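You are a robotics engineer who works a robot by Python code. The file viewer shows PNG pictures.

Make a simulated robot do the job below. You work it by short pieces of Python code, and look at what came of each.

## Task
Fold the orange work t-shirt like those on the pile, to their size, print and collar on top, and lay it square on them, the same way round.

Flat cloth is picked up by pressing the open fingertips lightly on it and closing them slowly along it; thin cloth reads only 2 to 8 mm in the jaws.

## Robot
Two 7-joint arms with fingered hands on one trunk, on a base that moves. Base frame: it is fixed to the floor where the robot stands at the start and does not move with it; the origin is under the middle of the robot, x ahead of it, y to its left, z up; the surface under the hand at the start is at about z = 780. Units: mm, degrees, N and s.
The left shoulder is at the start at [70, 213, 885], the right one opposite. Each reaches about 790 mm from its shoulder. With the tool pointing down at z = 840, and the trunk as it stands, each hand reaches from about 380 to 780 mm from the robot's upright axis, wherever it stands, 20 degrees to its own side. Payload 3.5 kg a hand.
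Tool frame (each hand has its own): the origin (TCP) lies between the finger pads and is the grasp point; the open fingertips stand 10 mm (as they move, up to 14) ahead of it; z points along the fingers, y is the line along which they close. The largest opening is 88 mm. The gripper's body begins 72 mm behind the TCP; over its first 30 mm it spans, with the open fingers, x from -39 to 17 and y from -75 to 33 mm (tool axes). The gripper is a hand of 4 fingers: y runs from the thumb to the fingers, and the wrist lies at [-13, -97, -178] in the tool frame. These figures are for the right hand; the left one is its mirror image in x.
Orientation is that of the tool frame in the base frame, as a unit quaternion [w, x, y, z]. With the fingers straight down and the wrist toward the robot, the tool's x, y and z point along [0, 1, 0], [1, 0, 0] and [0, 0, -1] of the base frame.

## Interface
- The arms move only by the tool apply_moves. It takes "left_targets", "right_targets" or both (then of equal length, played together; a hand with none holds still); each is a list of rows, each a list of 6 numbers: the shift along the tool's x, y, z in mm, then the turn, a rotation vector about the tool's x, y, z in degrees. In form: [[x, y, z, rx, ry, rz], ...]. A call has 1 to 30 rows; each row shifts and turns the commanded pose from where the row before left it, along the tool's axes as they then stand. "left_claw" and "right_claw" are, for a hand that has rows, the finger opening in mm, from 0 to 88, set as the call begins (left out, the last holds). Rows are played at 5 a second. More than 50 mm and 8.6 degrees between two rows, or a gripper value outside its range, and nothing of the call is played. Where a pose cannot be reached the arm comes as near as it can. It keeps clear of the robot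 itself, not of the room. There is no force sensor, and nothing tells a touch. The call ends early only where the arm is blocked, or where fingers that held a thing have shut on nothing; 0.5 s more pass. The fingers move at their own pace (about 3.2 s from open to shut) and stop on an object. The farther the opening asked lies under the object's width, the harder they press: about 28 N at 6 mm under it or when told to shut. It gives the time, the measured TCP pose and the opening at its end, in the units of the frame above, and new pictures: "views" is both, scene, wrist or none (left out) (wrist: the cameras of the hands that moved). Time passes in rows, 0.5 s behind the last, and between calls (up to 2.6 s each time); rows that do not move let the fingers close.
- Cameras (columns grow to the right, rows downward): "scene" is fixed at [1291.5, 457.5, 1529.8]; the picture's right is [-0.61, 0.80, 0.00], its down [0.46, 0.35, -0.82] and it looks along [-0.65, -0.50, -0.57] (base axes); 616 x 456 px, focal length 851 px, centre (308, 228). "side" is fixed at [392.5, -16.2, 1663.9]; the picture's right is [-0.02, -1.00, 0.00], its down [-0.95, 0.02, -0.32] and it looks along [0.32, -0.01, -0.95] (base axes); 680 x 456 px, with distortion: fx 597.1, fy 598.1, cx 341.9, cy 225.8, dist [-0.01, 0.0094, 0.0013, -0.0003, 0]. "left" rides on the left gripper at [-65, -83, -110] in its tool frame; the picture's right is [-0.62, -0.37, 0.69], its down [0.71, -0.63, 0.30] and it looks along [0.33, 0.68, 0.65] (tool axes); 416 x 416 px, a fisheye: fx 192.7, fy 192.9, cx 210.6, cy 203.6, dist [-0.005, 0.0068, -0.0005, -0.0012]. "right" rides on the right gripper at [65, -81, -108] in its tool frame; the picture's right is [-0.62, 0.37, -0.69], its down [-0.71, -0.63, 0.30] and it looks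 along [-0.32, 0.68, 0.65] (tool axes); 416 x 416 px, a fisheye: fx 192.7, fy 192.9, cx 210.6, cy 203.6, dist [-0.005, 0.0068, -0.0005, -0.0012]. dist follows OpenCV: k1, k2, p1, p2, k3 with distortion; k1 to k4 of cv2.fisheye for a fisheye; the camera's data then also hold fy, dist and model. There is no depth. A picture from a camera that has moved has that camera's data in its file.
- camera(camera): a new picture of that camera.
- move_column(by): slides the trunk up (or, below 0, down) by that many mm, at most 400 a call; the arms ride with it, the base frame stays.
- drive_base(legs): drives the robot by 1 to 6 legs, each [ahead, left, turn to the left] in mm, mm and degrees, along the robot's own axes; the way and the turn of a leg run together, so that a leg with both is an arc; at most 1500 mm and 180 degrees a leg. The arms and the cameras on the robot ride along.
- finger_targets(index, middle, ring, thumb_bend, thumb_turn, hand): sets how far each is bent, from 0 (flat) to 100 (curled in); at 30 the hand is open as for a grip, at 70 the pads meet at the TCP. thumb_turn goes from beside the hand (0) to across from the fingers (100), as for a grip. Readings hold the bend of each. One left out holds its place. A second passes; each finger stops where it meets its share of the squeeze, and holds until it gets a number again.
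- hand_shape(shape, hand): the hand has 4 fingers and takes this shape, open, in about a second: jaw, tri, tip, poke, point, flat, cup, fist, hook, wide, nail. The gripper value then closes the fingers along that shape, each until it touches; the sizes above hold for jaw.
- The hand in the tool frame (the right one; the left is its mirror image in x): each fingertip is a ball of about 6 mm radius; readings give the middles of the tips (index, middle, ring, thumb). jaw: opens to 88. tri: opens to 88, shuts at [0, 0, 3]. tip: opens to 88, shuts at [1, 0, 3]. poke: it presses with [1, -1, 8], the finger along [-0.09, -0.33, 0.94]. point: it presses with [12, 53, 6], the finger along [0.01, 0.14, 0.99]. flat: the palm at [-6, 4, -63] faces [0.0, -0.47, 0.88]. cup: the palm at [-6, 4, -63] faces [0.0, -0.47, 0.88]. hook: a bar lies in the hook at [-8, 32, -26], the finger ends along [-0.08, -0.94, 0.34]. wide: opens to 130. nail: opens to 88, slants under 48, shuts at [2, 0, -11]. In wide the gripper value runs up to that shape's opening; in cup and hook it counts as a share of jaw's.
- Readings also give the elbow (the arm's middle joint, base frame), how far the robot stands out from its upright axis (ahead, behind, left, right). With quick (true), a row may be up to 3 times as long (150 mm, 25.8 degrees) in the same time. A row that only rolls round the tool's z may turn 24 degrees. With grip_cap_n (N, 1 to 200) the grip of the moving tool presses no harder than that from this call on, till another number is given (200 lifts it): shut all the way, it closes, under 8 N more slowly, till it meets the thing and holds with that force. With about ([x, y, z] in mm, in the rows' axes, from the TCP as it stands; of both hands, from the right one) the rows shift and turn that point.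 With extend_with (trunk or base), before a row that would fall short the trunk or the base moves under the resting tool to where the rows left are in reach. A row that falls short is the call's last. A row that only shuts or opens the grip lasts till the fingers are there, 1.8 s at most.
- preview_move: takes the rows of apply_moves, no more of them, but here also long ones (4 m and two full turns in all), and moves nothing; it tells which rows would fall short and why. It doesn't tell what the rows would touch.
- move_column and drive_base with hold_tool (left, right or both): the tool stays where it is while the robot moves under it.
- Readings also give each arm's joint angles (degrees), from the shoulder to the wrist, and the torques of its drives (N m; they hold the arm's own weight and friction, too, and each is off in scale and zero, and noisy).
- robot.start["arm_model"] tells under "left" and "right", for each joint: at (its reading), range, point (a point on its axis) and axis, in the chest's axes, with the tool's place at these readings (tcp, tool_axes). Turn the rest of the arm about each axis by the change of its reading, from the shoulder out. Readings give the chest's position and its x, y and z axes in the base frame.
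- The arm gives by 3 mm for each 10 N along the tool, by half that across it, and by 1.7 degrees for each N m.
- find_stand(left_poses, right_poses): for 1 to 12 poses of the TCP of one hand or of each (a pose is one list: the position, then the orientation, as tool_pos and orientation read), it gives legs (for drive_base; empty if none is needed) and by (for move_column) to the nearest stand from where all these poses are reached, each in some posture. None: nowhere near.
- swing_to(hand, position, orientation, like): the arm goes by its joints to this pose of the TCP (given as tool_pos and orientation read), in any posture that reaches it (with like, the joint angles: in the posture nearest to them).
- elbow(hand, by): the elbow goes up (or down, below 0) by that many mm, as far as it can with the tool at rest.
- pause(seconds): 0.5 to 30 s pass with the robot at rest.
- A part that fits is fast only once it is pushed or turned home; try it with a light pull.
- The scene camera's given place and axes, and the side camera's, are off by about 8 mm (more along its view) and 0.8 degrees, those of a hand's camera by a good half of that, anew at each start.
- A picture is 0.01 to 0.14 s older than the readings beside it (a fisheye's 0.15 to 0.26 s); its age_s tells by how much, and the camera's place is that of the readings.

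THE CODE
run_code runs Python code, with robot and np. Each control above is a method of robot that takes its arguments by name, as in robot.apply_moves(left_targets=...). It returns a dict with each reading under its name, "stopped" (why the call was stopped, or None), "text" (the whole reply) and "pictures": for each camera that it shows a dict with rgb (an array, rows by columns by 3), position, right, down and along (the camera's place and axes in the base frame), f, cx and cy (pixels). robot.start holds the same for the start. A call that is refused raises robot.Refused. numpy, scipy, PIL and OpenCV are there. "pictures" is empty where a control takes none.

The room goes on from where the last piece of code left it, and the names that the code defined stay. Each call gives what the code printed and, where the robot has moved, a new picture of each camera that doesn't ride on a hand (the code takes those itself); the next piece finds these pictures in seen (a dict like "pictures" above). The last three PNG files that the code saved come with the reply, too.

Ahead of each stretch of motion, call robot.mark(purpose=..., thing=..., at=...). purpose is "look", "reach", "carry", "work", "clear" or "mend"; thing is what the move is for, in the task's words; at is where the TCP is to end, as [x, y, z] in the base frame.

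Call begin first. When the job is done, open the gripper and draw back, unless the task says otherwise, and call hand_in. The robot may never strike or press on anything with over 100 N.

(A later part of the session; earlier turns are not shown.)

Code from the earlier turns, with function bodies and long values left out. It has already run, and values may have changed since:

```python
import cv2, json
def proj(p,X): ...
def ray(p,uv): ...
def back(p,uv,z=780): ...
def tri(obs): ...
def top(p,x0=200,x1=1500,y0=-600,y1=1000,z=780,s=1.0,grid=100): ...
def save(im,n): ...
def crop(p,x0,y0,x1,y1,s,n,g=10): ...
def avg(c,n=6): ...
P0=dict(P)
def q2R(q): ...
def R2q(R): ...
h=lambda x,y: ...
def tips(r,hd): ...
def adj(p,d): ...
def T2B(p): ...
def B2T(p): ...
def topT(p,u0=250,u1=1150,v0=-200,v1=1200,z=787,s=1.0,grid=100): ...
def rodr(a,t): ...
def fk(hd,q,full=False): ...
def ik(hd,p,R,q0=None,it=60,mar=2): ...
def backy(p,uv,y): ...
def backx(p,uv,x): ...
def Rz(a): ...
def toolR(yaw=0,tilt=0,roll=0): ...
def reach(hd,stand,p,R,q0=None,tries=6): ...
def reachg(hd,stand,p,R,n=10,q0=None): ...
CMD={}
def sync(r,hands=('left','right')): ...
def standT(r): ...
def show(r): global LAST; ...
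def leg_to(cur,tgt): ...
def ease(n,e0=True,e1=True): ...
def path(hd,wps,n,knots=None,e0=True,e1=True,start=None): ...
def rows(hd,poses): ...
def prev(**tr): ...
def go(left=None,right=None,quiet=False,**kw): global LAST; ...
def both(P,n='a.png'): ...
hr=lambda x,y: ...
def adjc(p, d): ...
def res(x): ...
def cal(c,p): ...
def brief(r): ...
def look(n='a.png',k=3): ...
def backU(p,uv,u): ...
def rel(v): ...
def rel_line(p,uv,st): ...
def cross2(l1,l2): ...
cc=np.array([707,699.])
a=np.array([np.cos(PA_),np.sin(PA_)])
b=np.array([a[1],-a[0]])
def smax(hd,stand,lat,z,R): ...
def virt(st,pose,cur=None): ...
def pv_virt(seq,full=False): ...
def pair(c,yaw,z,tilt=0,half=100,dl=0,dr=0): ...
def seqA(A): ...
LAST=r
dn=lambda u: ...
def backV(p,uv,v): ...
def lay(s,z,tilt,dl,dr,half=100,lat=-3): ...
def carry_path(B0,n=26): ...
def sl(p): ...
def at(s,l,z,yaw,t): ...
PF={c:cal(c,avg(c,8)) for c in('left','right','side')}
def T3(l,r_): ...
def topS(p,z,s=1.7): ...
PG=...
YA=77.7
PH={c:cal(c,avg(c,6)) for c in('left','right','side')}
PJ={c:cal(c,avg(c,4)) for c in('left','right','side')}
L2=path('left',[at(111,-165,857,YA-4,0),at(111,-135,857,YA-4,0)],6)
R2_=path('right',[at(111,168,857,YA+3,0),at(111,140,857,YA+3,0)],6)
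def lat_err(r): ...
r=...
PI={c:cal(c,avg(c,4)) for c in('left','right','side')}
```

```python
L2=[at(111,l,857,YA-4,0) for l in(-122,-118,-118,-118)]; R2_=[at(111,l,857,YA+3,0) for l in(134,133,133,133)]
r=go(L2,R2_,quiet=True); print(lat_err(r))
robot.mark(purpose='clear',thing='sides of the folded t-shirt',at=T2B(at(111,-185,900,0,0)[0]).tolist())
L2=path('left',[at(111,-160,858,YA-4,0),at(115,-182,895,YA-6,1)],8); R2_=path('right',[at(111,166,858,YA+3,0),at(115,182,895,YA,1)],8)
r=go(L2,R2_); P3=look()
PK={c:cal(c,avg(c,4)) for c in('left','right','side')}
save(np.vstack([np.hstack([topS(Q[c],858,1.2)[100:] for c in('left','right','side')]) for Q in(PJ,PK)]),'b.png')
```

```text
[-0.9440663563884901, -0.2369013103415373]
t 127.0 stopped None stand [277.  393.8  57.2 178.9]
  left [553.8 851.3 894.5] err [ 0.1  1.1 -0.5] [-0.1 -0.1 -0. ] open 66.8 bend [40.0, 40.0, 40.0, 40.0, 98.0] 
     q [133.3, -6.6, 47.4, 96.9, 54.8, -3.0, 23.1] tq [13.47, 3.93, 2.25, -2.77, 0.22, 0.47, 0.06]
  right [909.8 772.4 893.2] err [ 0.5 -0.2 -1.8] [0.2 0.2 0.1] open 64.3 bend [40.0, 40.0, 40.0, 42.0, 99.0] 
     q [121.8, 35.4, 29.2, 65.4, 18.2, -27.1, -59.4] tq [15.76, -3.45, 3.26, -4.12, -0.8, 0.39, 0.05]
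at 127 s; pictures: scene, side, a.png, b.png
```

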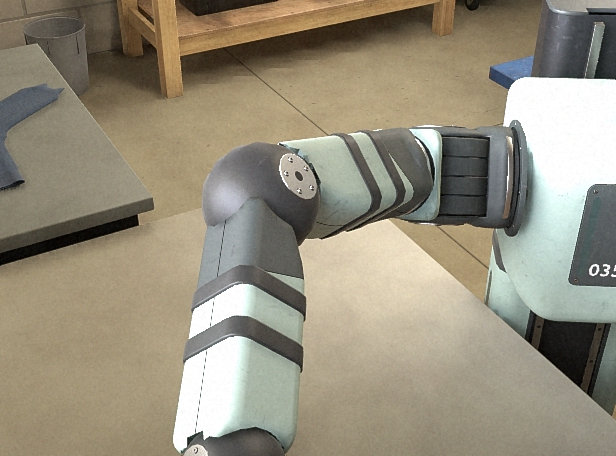

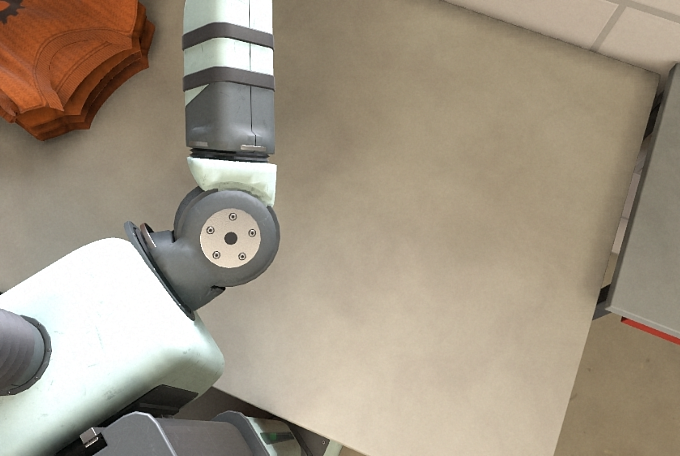

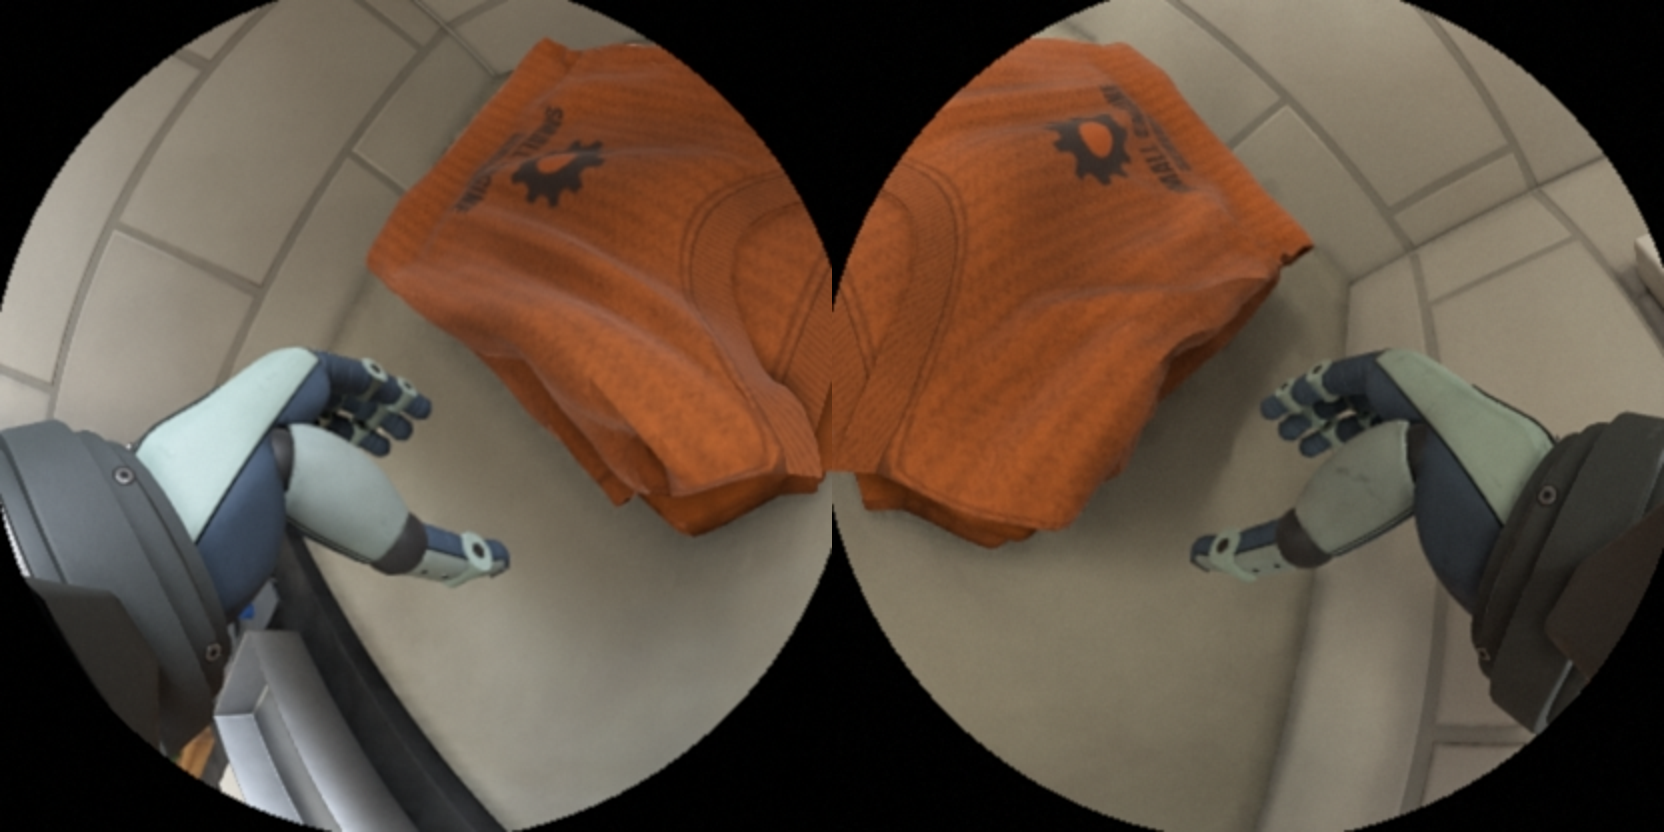

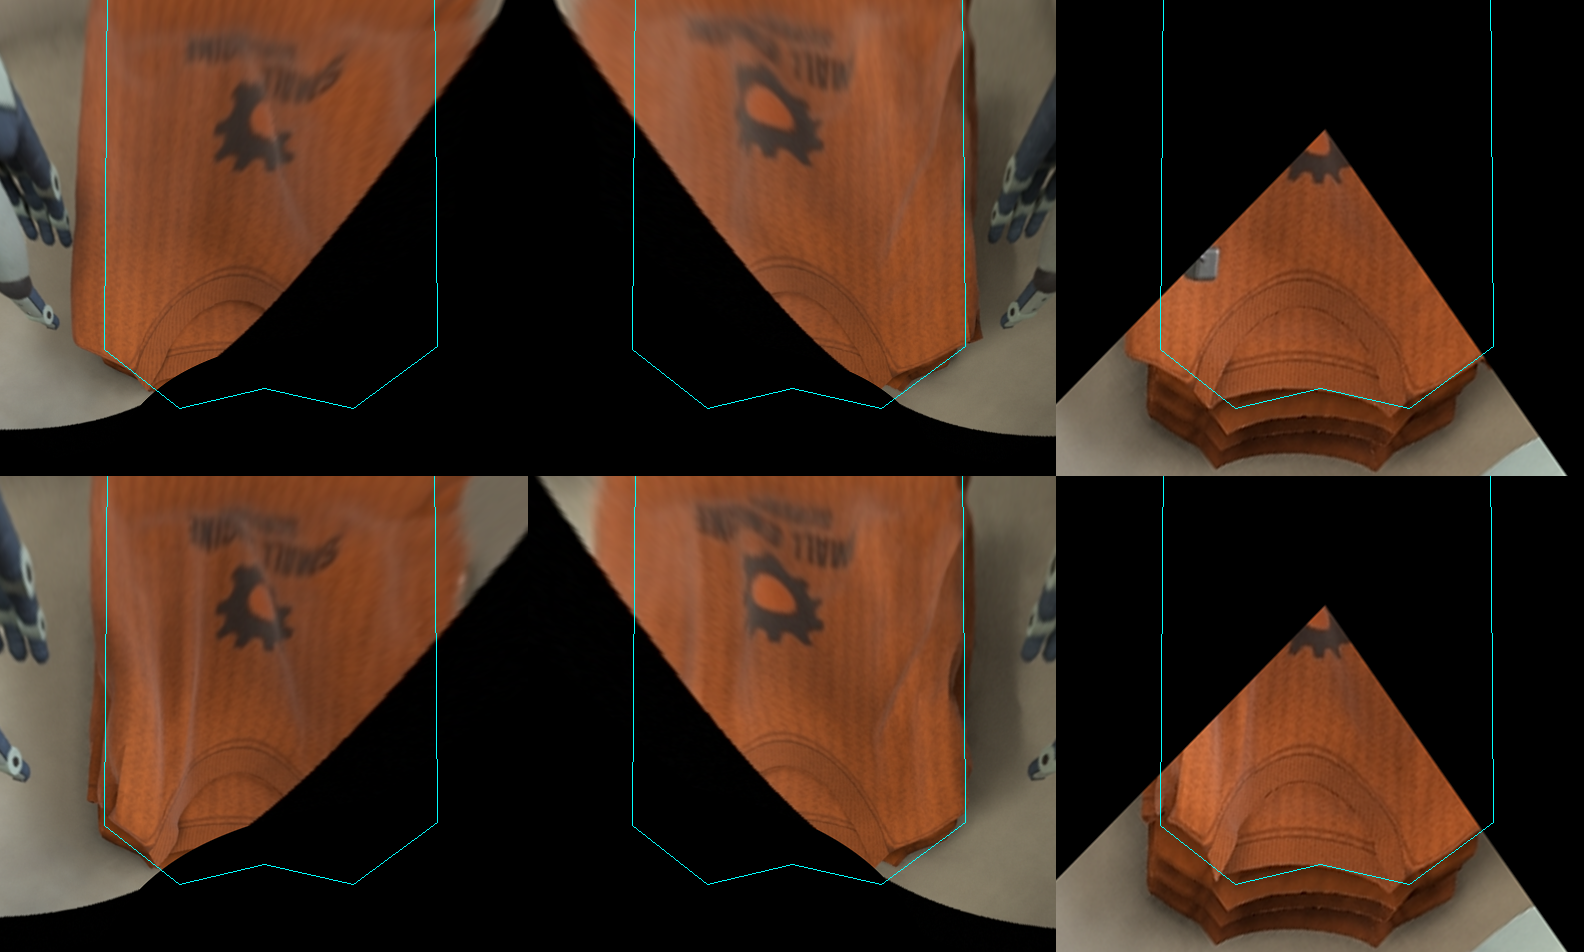

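```python
PK={c:cal(c,avg(c,8)) for c in('left','right','side')}
crop(PK['side'],0,0,170,150,7,'a.png'); crop(PK['left'],170,10,416,280,4,'b.png'); crop(PK['right'],0,10,250,290,4,'c.png')
def T2(o):
    X,rs=tri(o); X=B2T(X); return sl(X).tolist(),round(X[2]),[x.tolist() for x in rs]
print('far fold corner',T2([(PK['left'],h(547,39)),(PK['right'],hr(1312,247)),(PG['left'],h(516,184)),(PG['right'],hr(1180,273)),(PF['left'],h(628,209)),(PF['right'],hr(1142,402))]))
print('near fold corner',T2([(PK['left'],h(367,262)),(PG['left'],h(428,355)),(PF['left'],h(496,460))]))
```

```text
far fold corner ([328.0, 146.0], 887, [[-1.5, -0.8], [0.1, 0.3], [0.3, 0.1], [-1.2, 0.7], [-1.8, -0.3], [0.1, 1.7]])
near fold corner ([347.0, -133.0], 874, [[0.6, -2.7], [0.3, 1.4], [-0.7, 0.7]])
at 127 s; pictures: a.png, b.png, c.png
```

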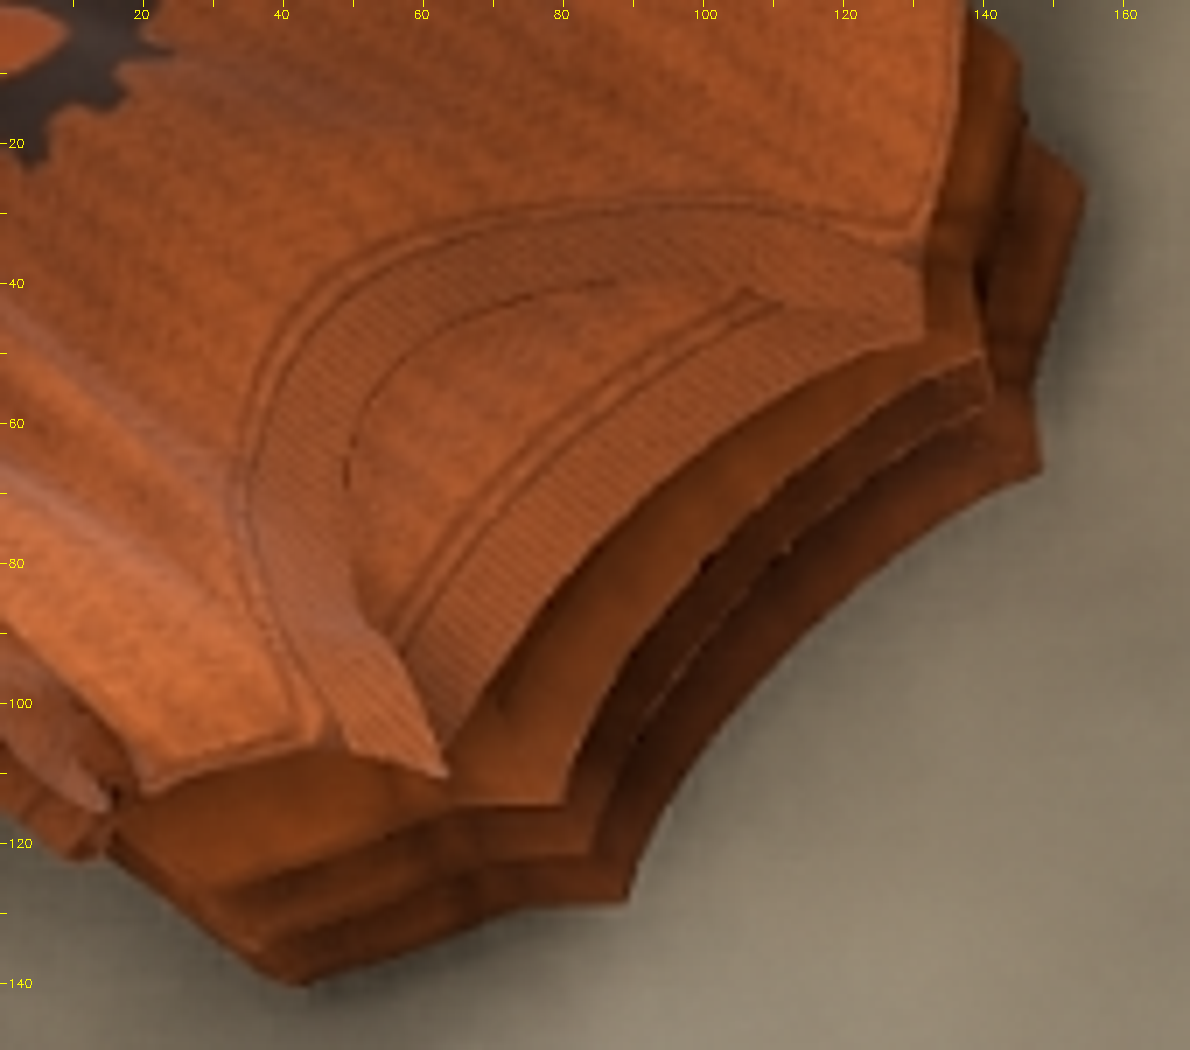

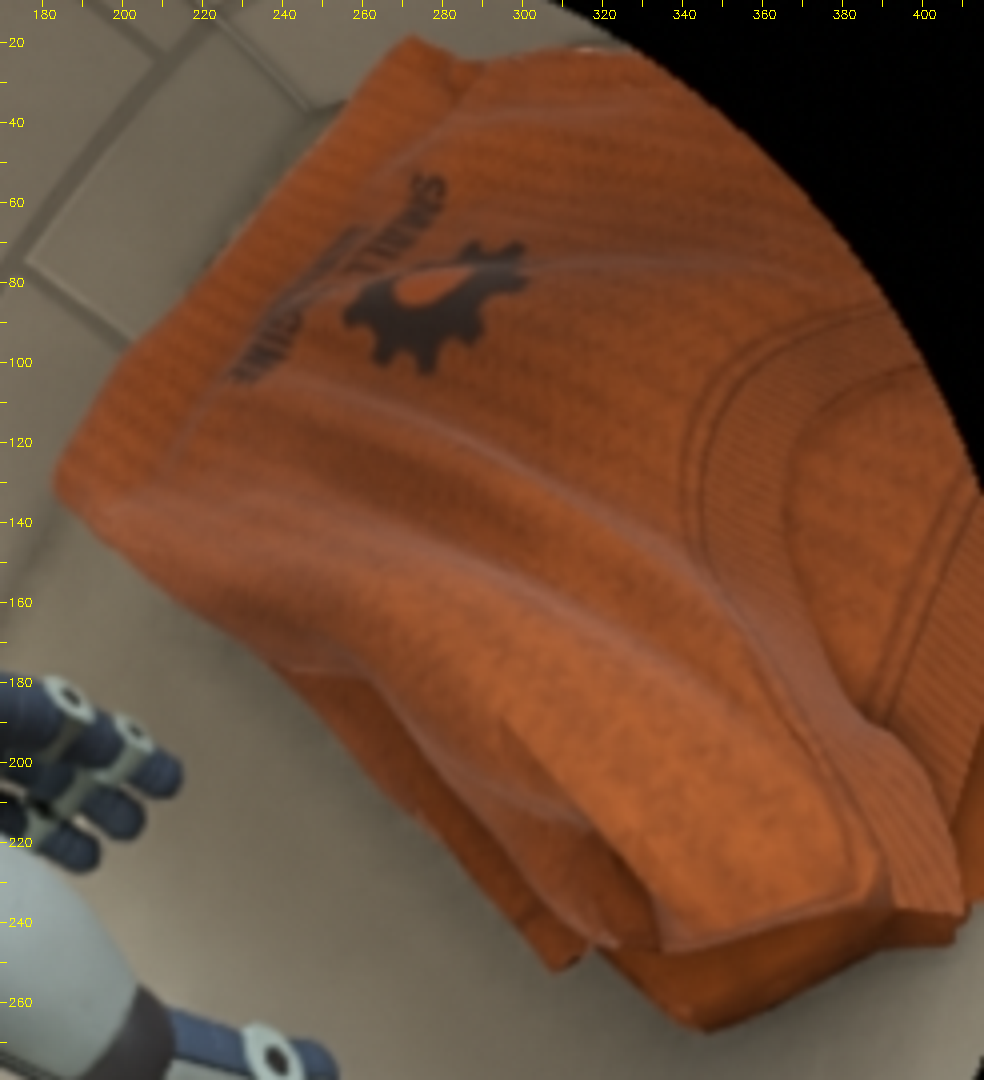

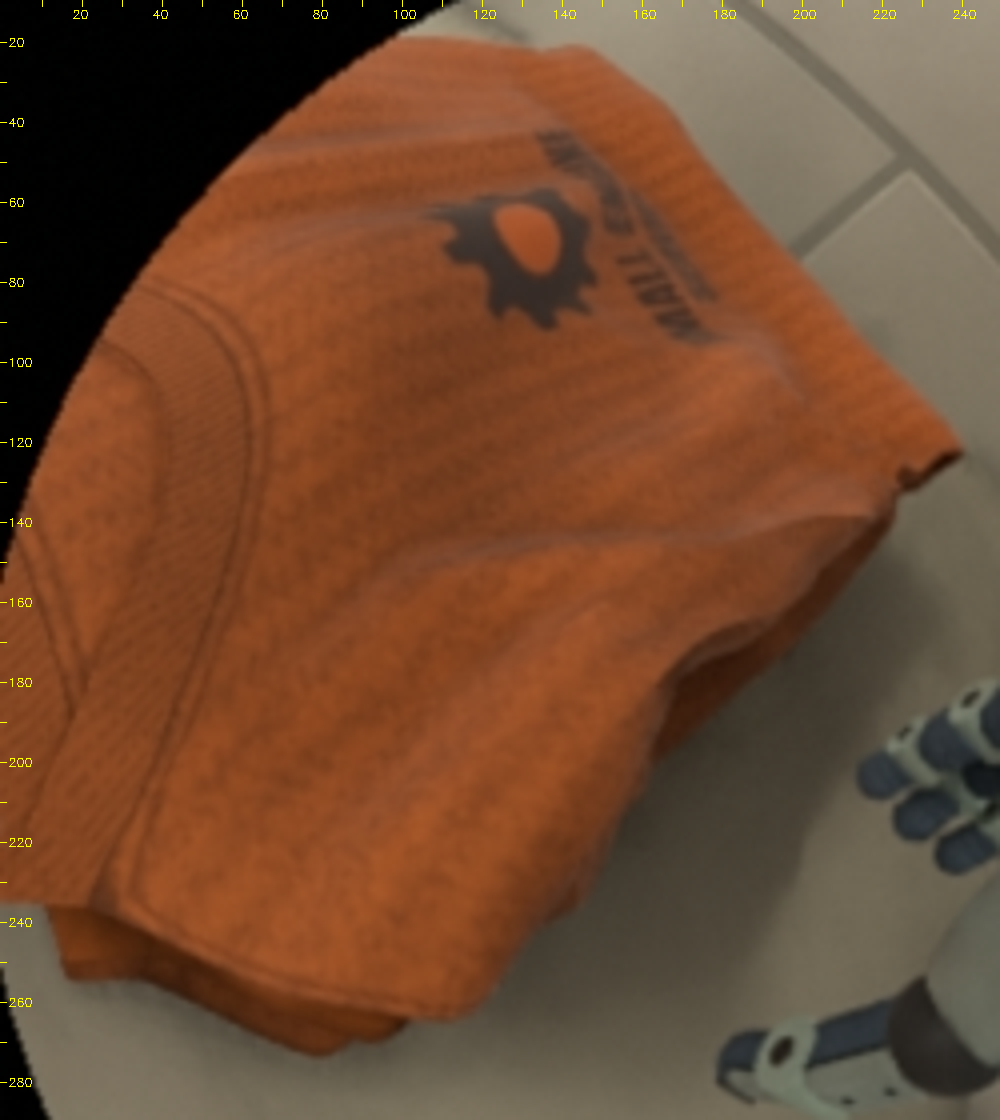

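```python
for n,s_,l_ in[('near shoulder top',(20.5,112.5),(335.5,247)),('near neck point',(43,104.5),(386,234)),('near collar tip',(63.5,110.5),(410,237)),('gusset lower',(15,115),(323,245.5)),('hem corner',(11,122),(309,252))]:
    print(n,T2([(PK['side'],s_),(PK['left'],l_)]))
print('far neck point',T2([(PK['side'],(129,33)),(PK['right'],(27,234))]))
# plane-sweep height along the folded end from the low views' silhouettes
def sil(p,uv):
    o=B2T(p['position']); d=B2T(ray(p,uv)[0]); o2=np.r_[(o[:2]-cc)@a,(o[:2]-cc)@b,o[2]]; d2=np.r_[d[:2]@a,d[:2]@b,d[2]]
    return [(o2+d2*(s-o2[0])/d2[0]).round().tolist() for s in(325,340)]
for nm,p,uv in[('L low',PH['left'],h(420,98)),('L low',PH['left'],h(358,152)),('R low',PH['right'],hr(1290,120)),('R low',PH['right'],hr(1360,205)),('L high',PF['left'],h(562,345)),('R high',PF['right'],hr(1030,305))]: print(nm,sil(p,uv))
```

```text
near shoulder top ([53.0, -128.0], 856, [[-1.0, 0.7], [1.9, -1.5]])
near neck point ([28.0, -99.0], 863, [[-0.3, 0.6], [0.7, -1.2]])
near collar tip ([11.0, -84.0], 843, [[-0.1, 0.2], [0.2, -0.3]])
gusset lower ([64.0, -135.0], 848, [[-0.8, 0.5], [1.3, -0.9]])
hem corner ([72.0, -147.0], 834, [[-1.7, 0.7], [2.7, -1.3]])
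far neck point ([26.0, 81.0], 842, [[-1.5, 0.2], [0.4, 3.3]])
L low [[325.0, -8.0, 875.0], [340.0, -2.0, 871.0]]
L low [[325.0, -75.0, 886.0], [340.0, -73.0, 882.0]]
R low [[325.0, 37.0, 884.0], [340.0, 33.0, 880.0]]
R low [[325.0, 125.0, 886.0], [340.0, 125.0, 883.0]]
L high [[325.0, -18.0, 892.0], [340.0, -12.0, 875.0]]
R high [[325.0, 25.0, 909.0], [340.0, 23.0, 892.0]]
at 127 s; pictures: none, as the robot has not moved
```

```python
robot.mark(purpose='work',thing='folded t-shirt: pat its folded end flat',at=T2B(at(250,-95,826,0,0)[0]).tolist())
r=robot.hand_shape(shape='flat',hand='left'); r=robot.hand_shape(shape='flat',hand='right'); show(r)
print(r['left_fingertips'],r['right_fingertips'])
def tip_pose(hd,s,l,z,yaw,t):
    R=toolR(yaw,t); m=np.array(LAST[hd+'_fingertips'])[1]
    return (np.r_[cc+a*s+b*l,z]-R@m,R)
for hd,l,y in(('left',-92,62),('right',108,64)):
    p,R=tip_pose(hd,340,l,856,y,10); X=p+np.array(LAST[hd+'_fingertips'])@R.T
    cam=p+R@np.array([-65 if hd=='left' else 65,-82,-109])
    print(hd,p.round(),sl(X).tolist(),X[:,2].round(),'cam',sl(cam),cam[2].round())
```

```text
t 128.8 stopped None stand [277.  393.8  57.2 178.9]
  left [553.6 851.2 894.5] err [-0.1  1.1 -0.5] [-0.1 -0.1 -0. ] open 80.6 bend [1.0, 0.0, 0.0, 70.0, 0.0] 
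     q [133.3, -6.7, 47.4, 97.0, 54.8, -2.9, 23.1] tq [12.81, 3.26, 2.37, -3.01, 0.26, 0.44, 0.04]
  right [909.7 772.4 893.2] err [ 0.4 -0.2 -1.8] [0.2 0.2 0.1] open 80.6 bend [5.0, 2.0, 4.0, 32.0, 8.0] 
     q [121.8, 35.4, 29.2, 65.4, 18.2, -27.1, -59.4] tq [15.51, -3.93, 3.57, -4.54, -0.88, 0.4, 0.08]
[[-10.4, 80.3, -20.9], [9.0, 89.7, -15.9], [27.5, 81.4, -19.8], [-33.9, 47.5, -38.6]] [[10.2, 77.2, -17.8], [-10.2, 87.1, -15.5], [-26.4, 77.7, -16.5], [40.2, 45.3, -39.5]]
left [657. 971. 825.] [[325.0, -76.0], [340.0, -92.0], [336.0, -112.0], [285.0, -63.0]] [859. 856. 858. 871.] cam [142. -71.] 918.0
right [839. 938. 826.] [[335.0, 86.0], [340.0, 108.0], [327.0, 122.0], [308.0, 48.0]] [857. 856. 855. 872.] cam [180.  -8.] 919.0
at 129 s; pictures: scene, side
```

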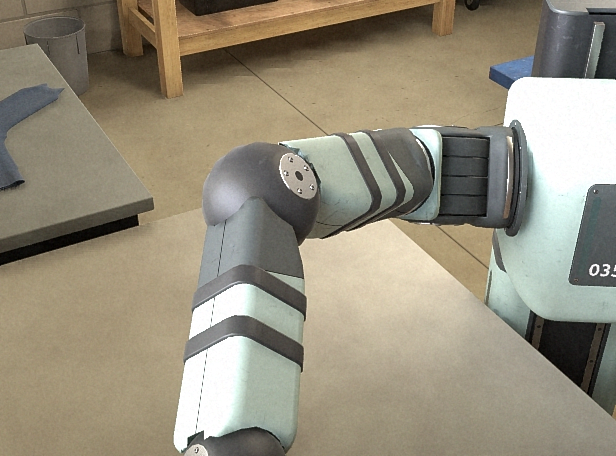

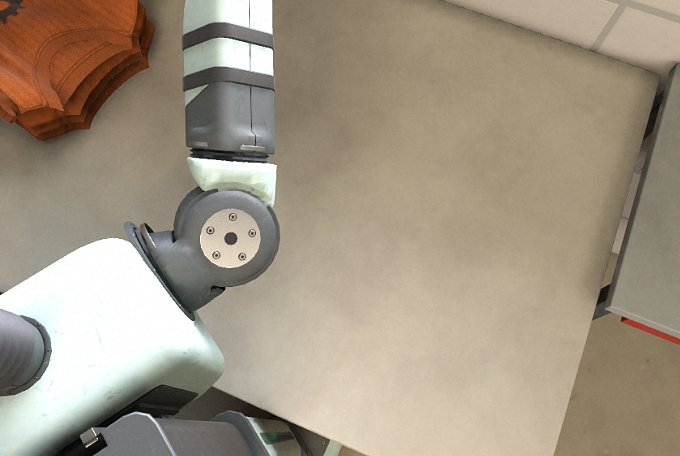

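```python
def pat(hd,l,y):
    p1=path(hd,[tip_pose(hd,290,l*1.25,925,y+3,8),tip_pose(hd,336,l,898,y,12)],9,e1=False)
    return p1+path(hd,[tip_pose(hd,346,l,862,y,14)],5,start=p1[-1],e0=False)
L=pat('left',-88,64); Rr=pat('right',112,67)
pv=prev(left=L,right=Rr)
if 'every row is in reach' in pv['text']:
    r=go(L,Rr); print(r['left_fingertips'],r['right_fingertips']); P3=look()
```

```text
left_targets 14 max step 23.5 1.7
right_targets 14 max step 24.2 2.1
every row is in reach
left fingertips at the last pose, as now bent (base frame): [[1070.0, 658.0, 864.0], [1066.0, 679.0, 861.0], [1048.0, 688.0, 864.0], [1058.0, 617.0, 874.0]]
right fingertips at the last pose, as now bent (base frame): [[1206.0, 568.0, 861.0], [1227.0, 561.0, 861.0], [1232.0, 542.0, 860.0], [1159.0, 566.0, 874.0]]
t 132.8 stopped None stand [277.  393.8  57.2 179.4]
  left [666.6 977.5 824. ] err [ 0.3  0.4 -0.9] [-0.2  0.1 -0.1] open 80.6 bend [1.0, 0.0, 0.0, 70.0, 0.0] 
     q [105.1, -20.0, 27.3, 48.2, 38.4, -0.3, 2.3] tq [16.26, 1.97, 0.81, -3.95, 0.0, 0.41, 0.05]
  right [849.2 943.1 825.1] err [-0.   0.2 -0.8] [ 0.3 -0.1 -0. ] open 0.0 bend [0.0, 0.0, 0.0, 70.0, 0.0] 
     q [97.3, 12.2, 39.8, 39.6, 14.5, -8.5, -43.7] tq [18.13, -0.56, 1.73, -4.83, -0.66, 0.28, 0.07]
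[[-10.4, 80.3, -20.9], [8.8, 89.6, -17.1], [27.5, 81.4, -19.8], [-33.9, 47.5, -38.6]] [[10.4, 81.1, -21.1], [-8.7, 90.5, -17.4], [-26.8, 81.8, -20.0], [34.0, 47.8, -39.2]]
at 133 s; pictures: scene, side, a.png
```

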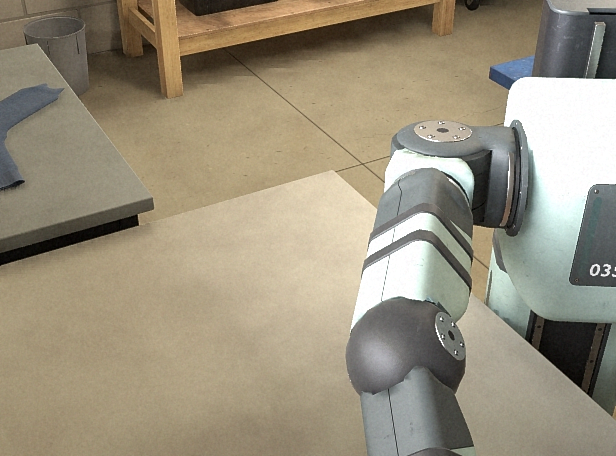

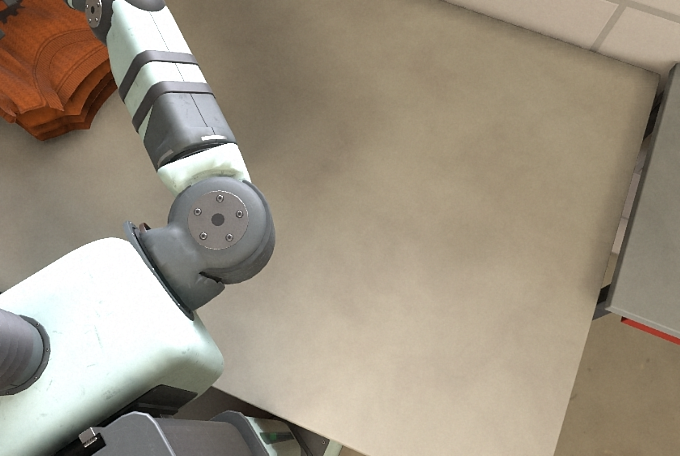

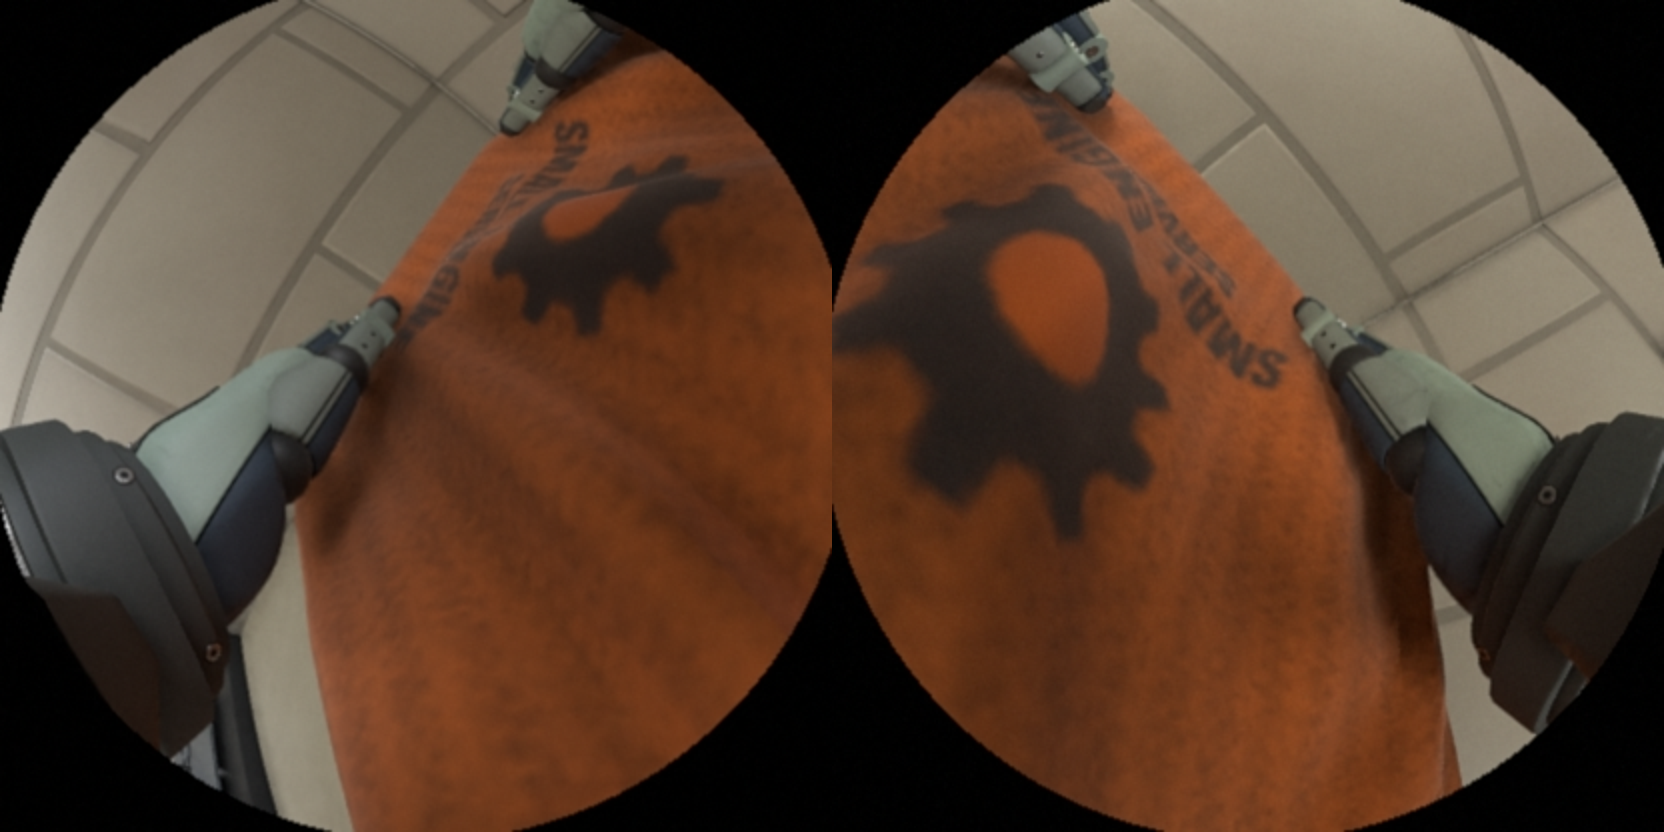

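```python
dz=lambda hd,d:(CMD[hd][0]+[0,0,d],CMD[hd][1])
r=go([dz('left',d) for d in(-3,-6,-6)],[dz('right',d) for d in(-3,-6,-6)],quiet=True); brief(r)
robot.mark(purpose='clear',thing='folded orange work t-shirt on the pile',at=T2B(at(50,-205,1050,55,3)[0]).tolist())
def out(hd,end):
    p,R=CMD[hd]; return path(hd,[(p+[0,0,25],R),(p+np.r_[-a*20,80],R),end],16)
L=out('left',at(50,-205,1050,55,3)); Rr=out('right',at(40,205,1050,70,3))
pv=prev(left=L,right=Rr)
if 'every row is in reach' in pv['text']:
    r=go(L,Rr); P3=look()
    PM={c:cal(c,avg(c,8)) for c in('left','right','side')}
    save(np.hstack([topS(PM[c],858,1.3) for c in('left','right','side')]),'b.png')
```

```text
l cmd z 818.9 err [0.  0.7 0.1] op 0.0 tipz [-21.8, -16.9, -19.8, -38.6] tq [15.01, 0.74, 1.14, -3.62, -0.05, 0.12, 0.03]
r cmd z 819.9 err [0.6 0.7 0.5] op 80.6 tipz [-21.1, -17.5, -20.0, -39.2] tq [16.25, -0.4, 1.53, -3.61, -0.51, 0.03, 0.02]
left_targets 16 max step 31.1 1.5
right_targets 16 max step 32.6 1.2
every row is in reach
left fingertips at the last pose, as now bent (base frame): [[870.0, 544.0, 1074.0], [867.0, 565.0, 1071.0], [851.0, 576.0, 1073.0], [852.0, 506.0, 1091.0]]
right fingertips at the last pose, as now bent (base frame): [[1168.0, 323.0, 1074.0], [1187.0, 316.0, 1071.0], [1195.0, 298.0, 1074.0], [1127.0, 315.0, 1091.0]]
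t 138.7 stopped None stand [277.  393.8  57.2 180. ]
  left [ 516.2  792.4 1049.2] err [-1.2  0.9 -0.8] [ 0.4 -0.   0.1] open 80.6 bend [0.0, 0.0, 0.0, 70.0, 0.0] 
     q [155.7, 8.1, 59.5, 109.9, 55.5, -14.8, 8.1] tq [8.97, 2.52, 2.37, -3.99, 0.05, 0.51, 0.05]
  right [ 915.1  694.3 1049.5] err [-0.7 -0.1 -0.5] [ 0.2 -0.2  0.1] open 0.0 bend [0.0, 1.0, 0.0, 70.0, 0.0] 
     q [148.6, 41.7, 26.6, 74.7, 37.4, -31.9, -61.2] tq [11.57, -6.84, 3.89, -4.6, -0.85, 0.34, 0.07]
at 139 s; pictures: scene, side, a.png, b.png
```

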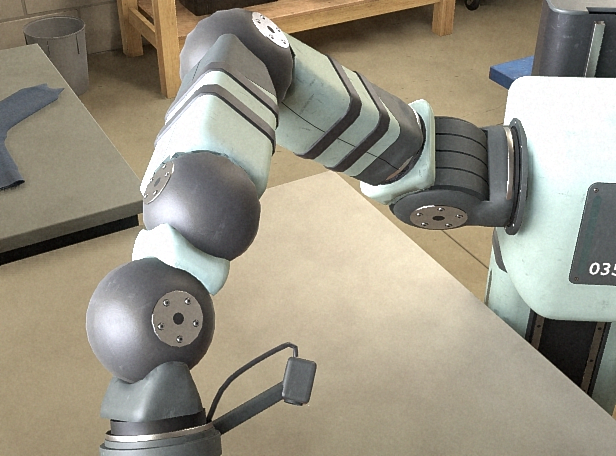

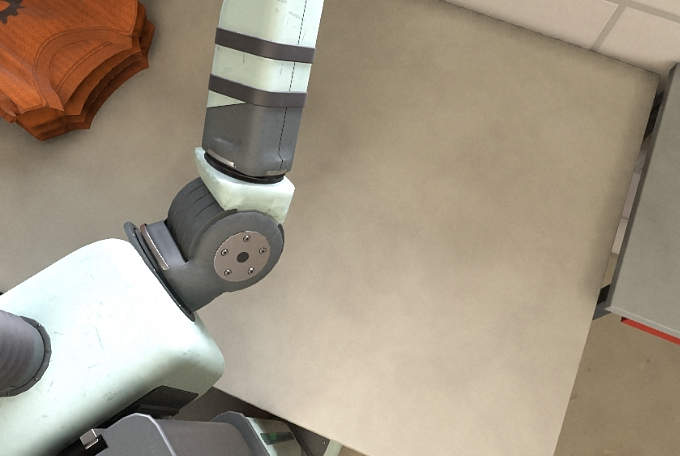

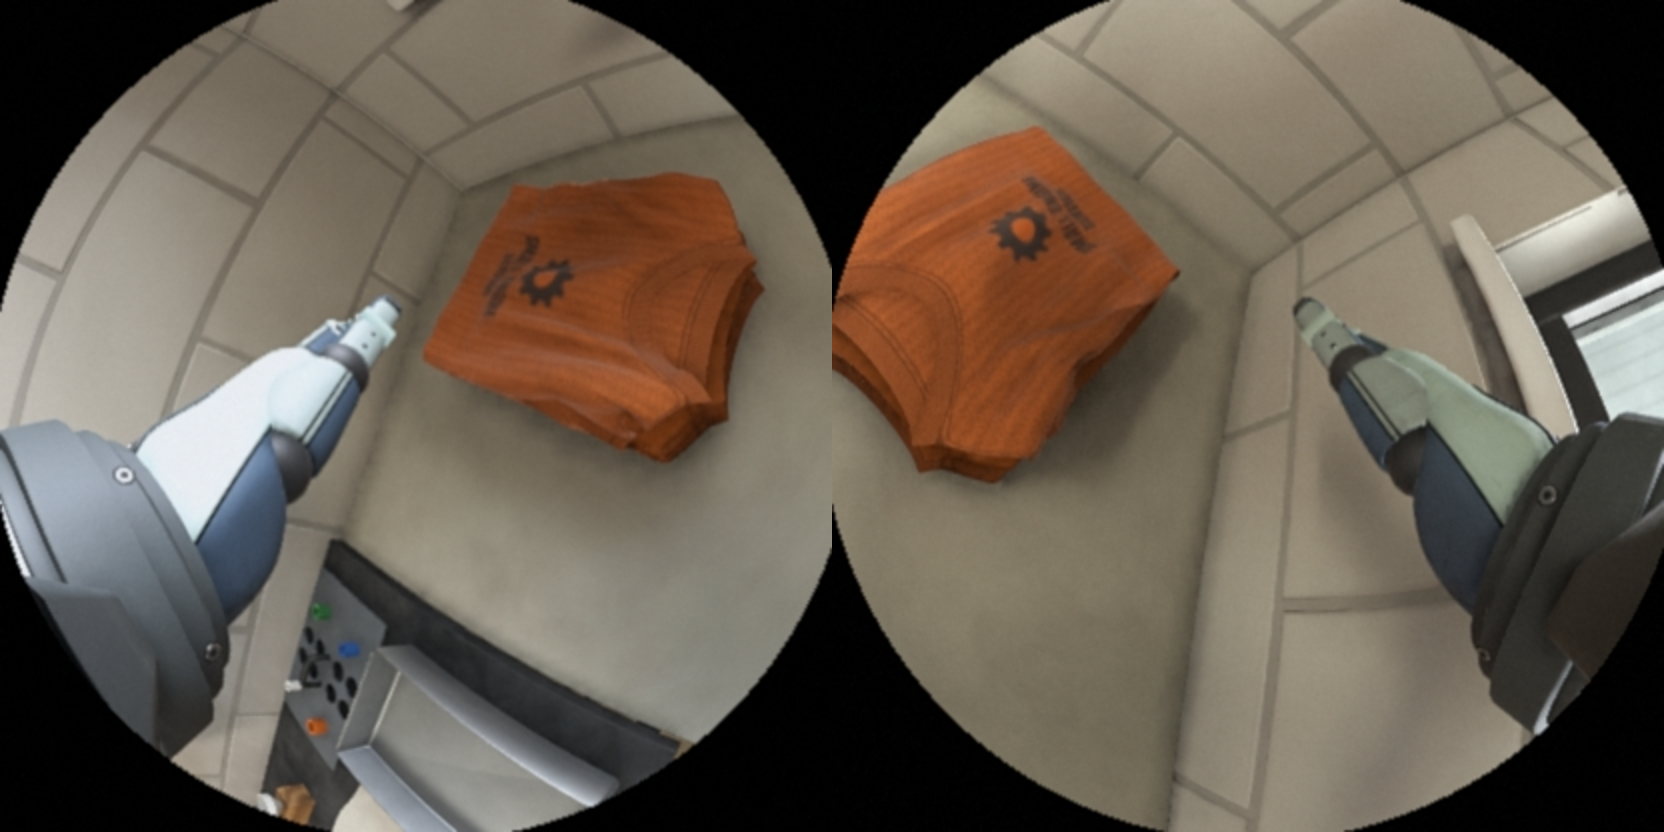

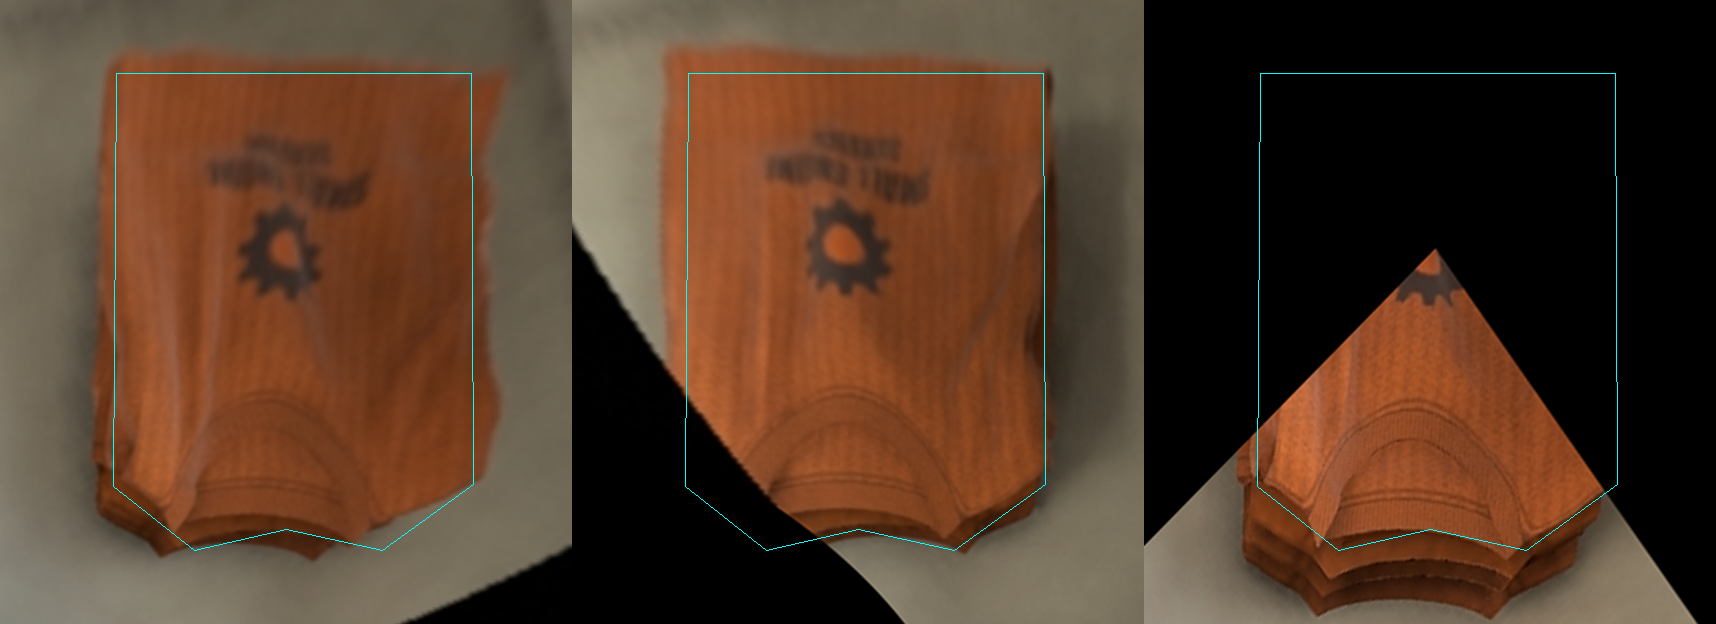

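```python
r=robot.hand_shape(shape='jaw',hand='left'); r=robot.hand_shape(shape='jaw',hand='right'); show(r)
PN={c:cal(c,avg(c,8)) for c in('left','right','side')}
print('gear',T2([(PN['left'],h(546,279)),(PN['right'],hr(1025,232))]))
print('far fold corner',T2([(PN['left'],h(514,186)),(PN['right'],hr(1179,272))]),'near fold corner',T2([(PN['left'],h(422,356)),(PN['right'],hr(1040,126))]))
save(np.hstack([topS(PN[c],858,1.3) for c in('left','right','side')]),'b.png')
save(np.hstack([cv2.resize(q['rgb'][:160,:180],None,fx=4,fy=4,interpolation=cv2.INTER_CUBIC) for q in(P0['side'],PN['side'])]),'a.png')
```

```text
t 140.6 stopped None stand [277.  393.8  57.2 180. ]
  left [ 516.2  792.3 1049.2] err [-1.1  0.8 -0.8] [ 0.4 -0.   0.1] open 86.0 bend [30.0, 30.0, 30.0, 13.0, 97.0] 
     q [155.7, 8.1, 59.5, 109.9, 55.5, -14.8, 8.1] tq [9.06, 2.62, 2.28, -3.87, 0.06, 0.48, 0.03]
  right [ 915.1  694.1 1049.3] err [-0.7 -0.4 -0.7] [ 0.2 -0.2  0.1] open 84.0 bend [29.0, 29.0, 27.0, 32.0, 92.0] 
     q [148.6, 41.7, 26.6, 74.7, 37.4, -31.9, -61.2] tq [11.81, -6.95, 3.71, -4.71, -0.78, 0.27, 0.01]
gear ([222.0, -4.0], 863, [[-0.7, -0.3], [-0.6, 0.7]])
far fold corner ([338.0, 146.0], 876, [[-0.2, -0.1], [-0.2, 0.2]]) near fold corner ([364.0, -134.0], 868, [[-0.9, -0.4], [-0.7, 0.8]])
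at 141 s; pictures: scene, side, b.png, a.png
```

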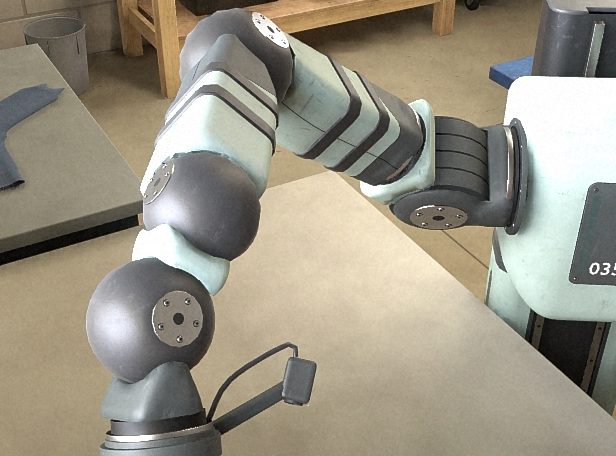

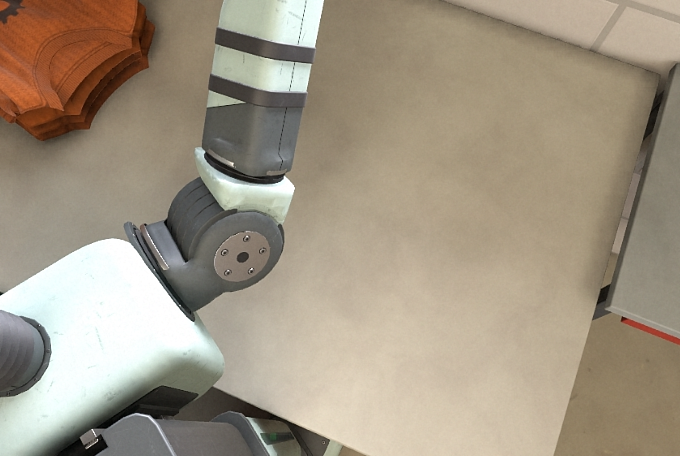

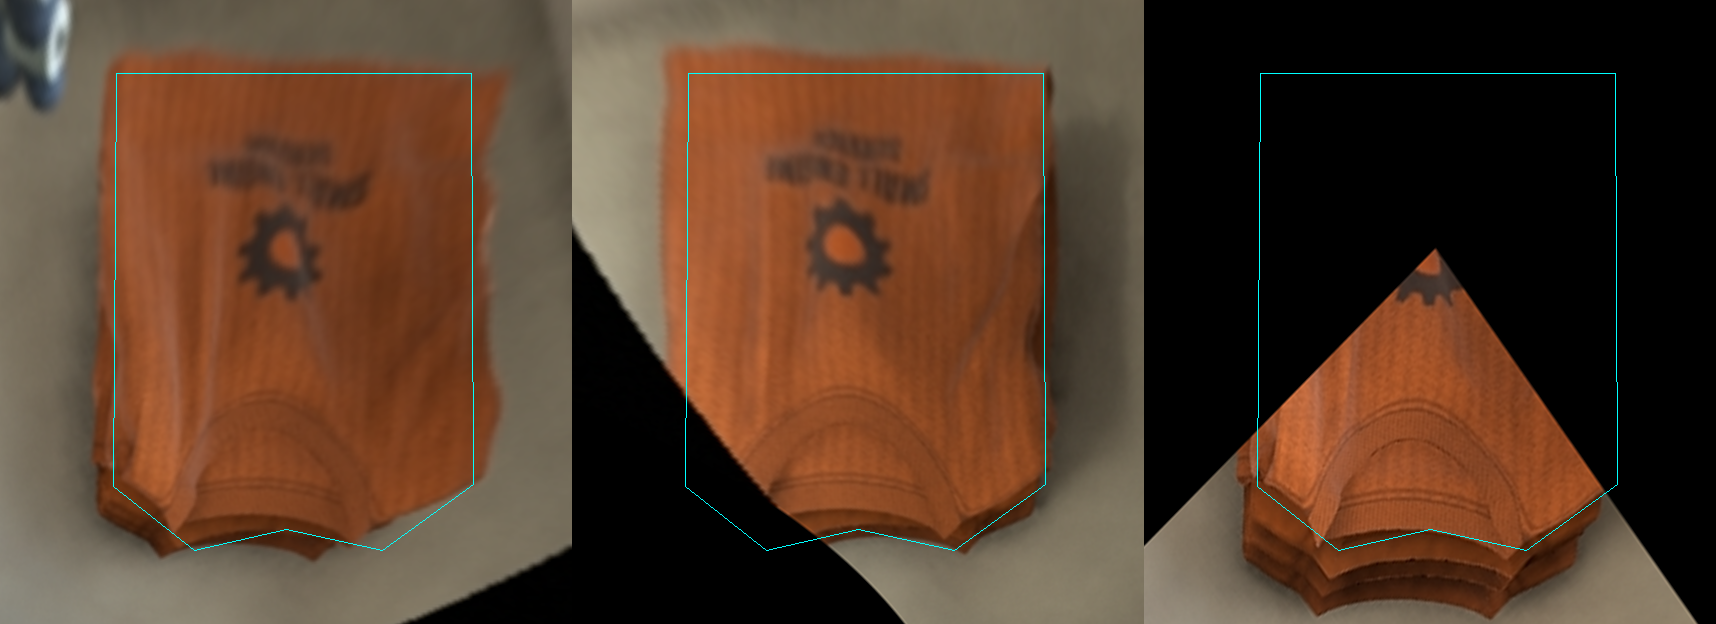

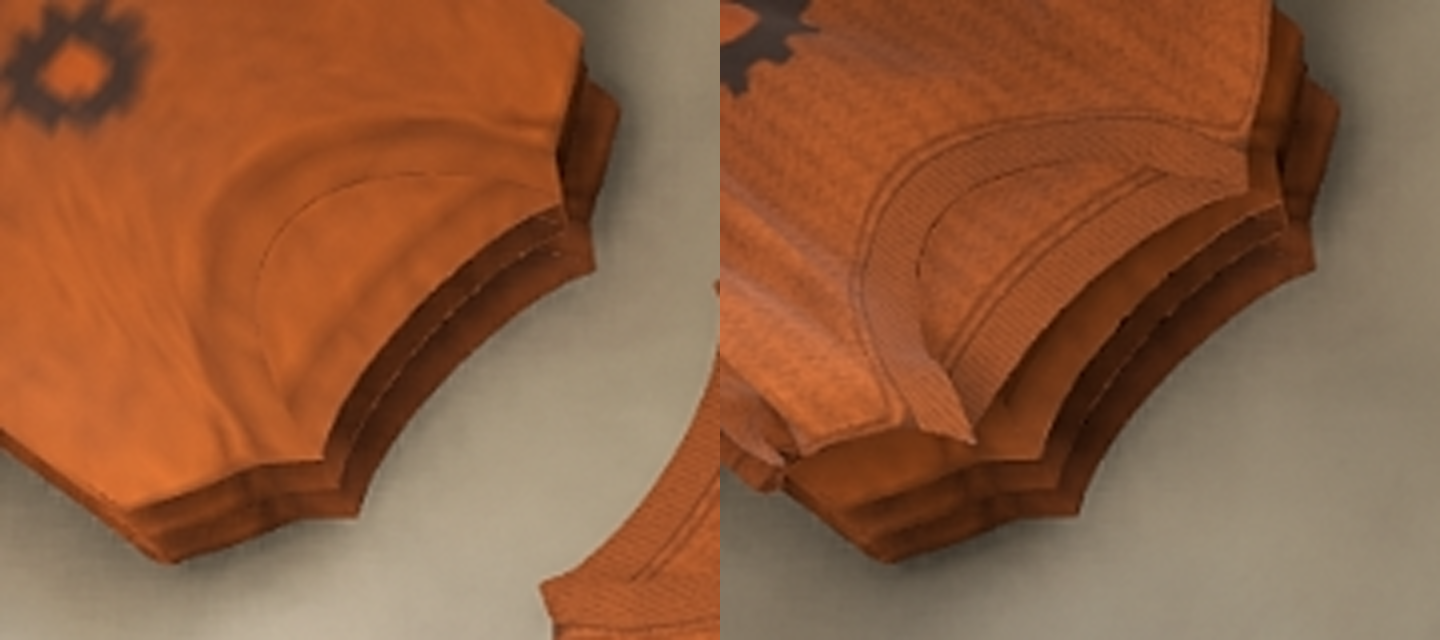

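Request:
hand_in()

```text
Handed in.
```

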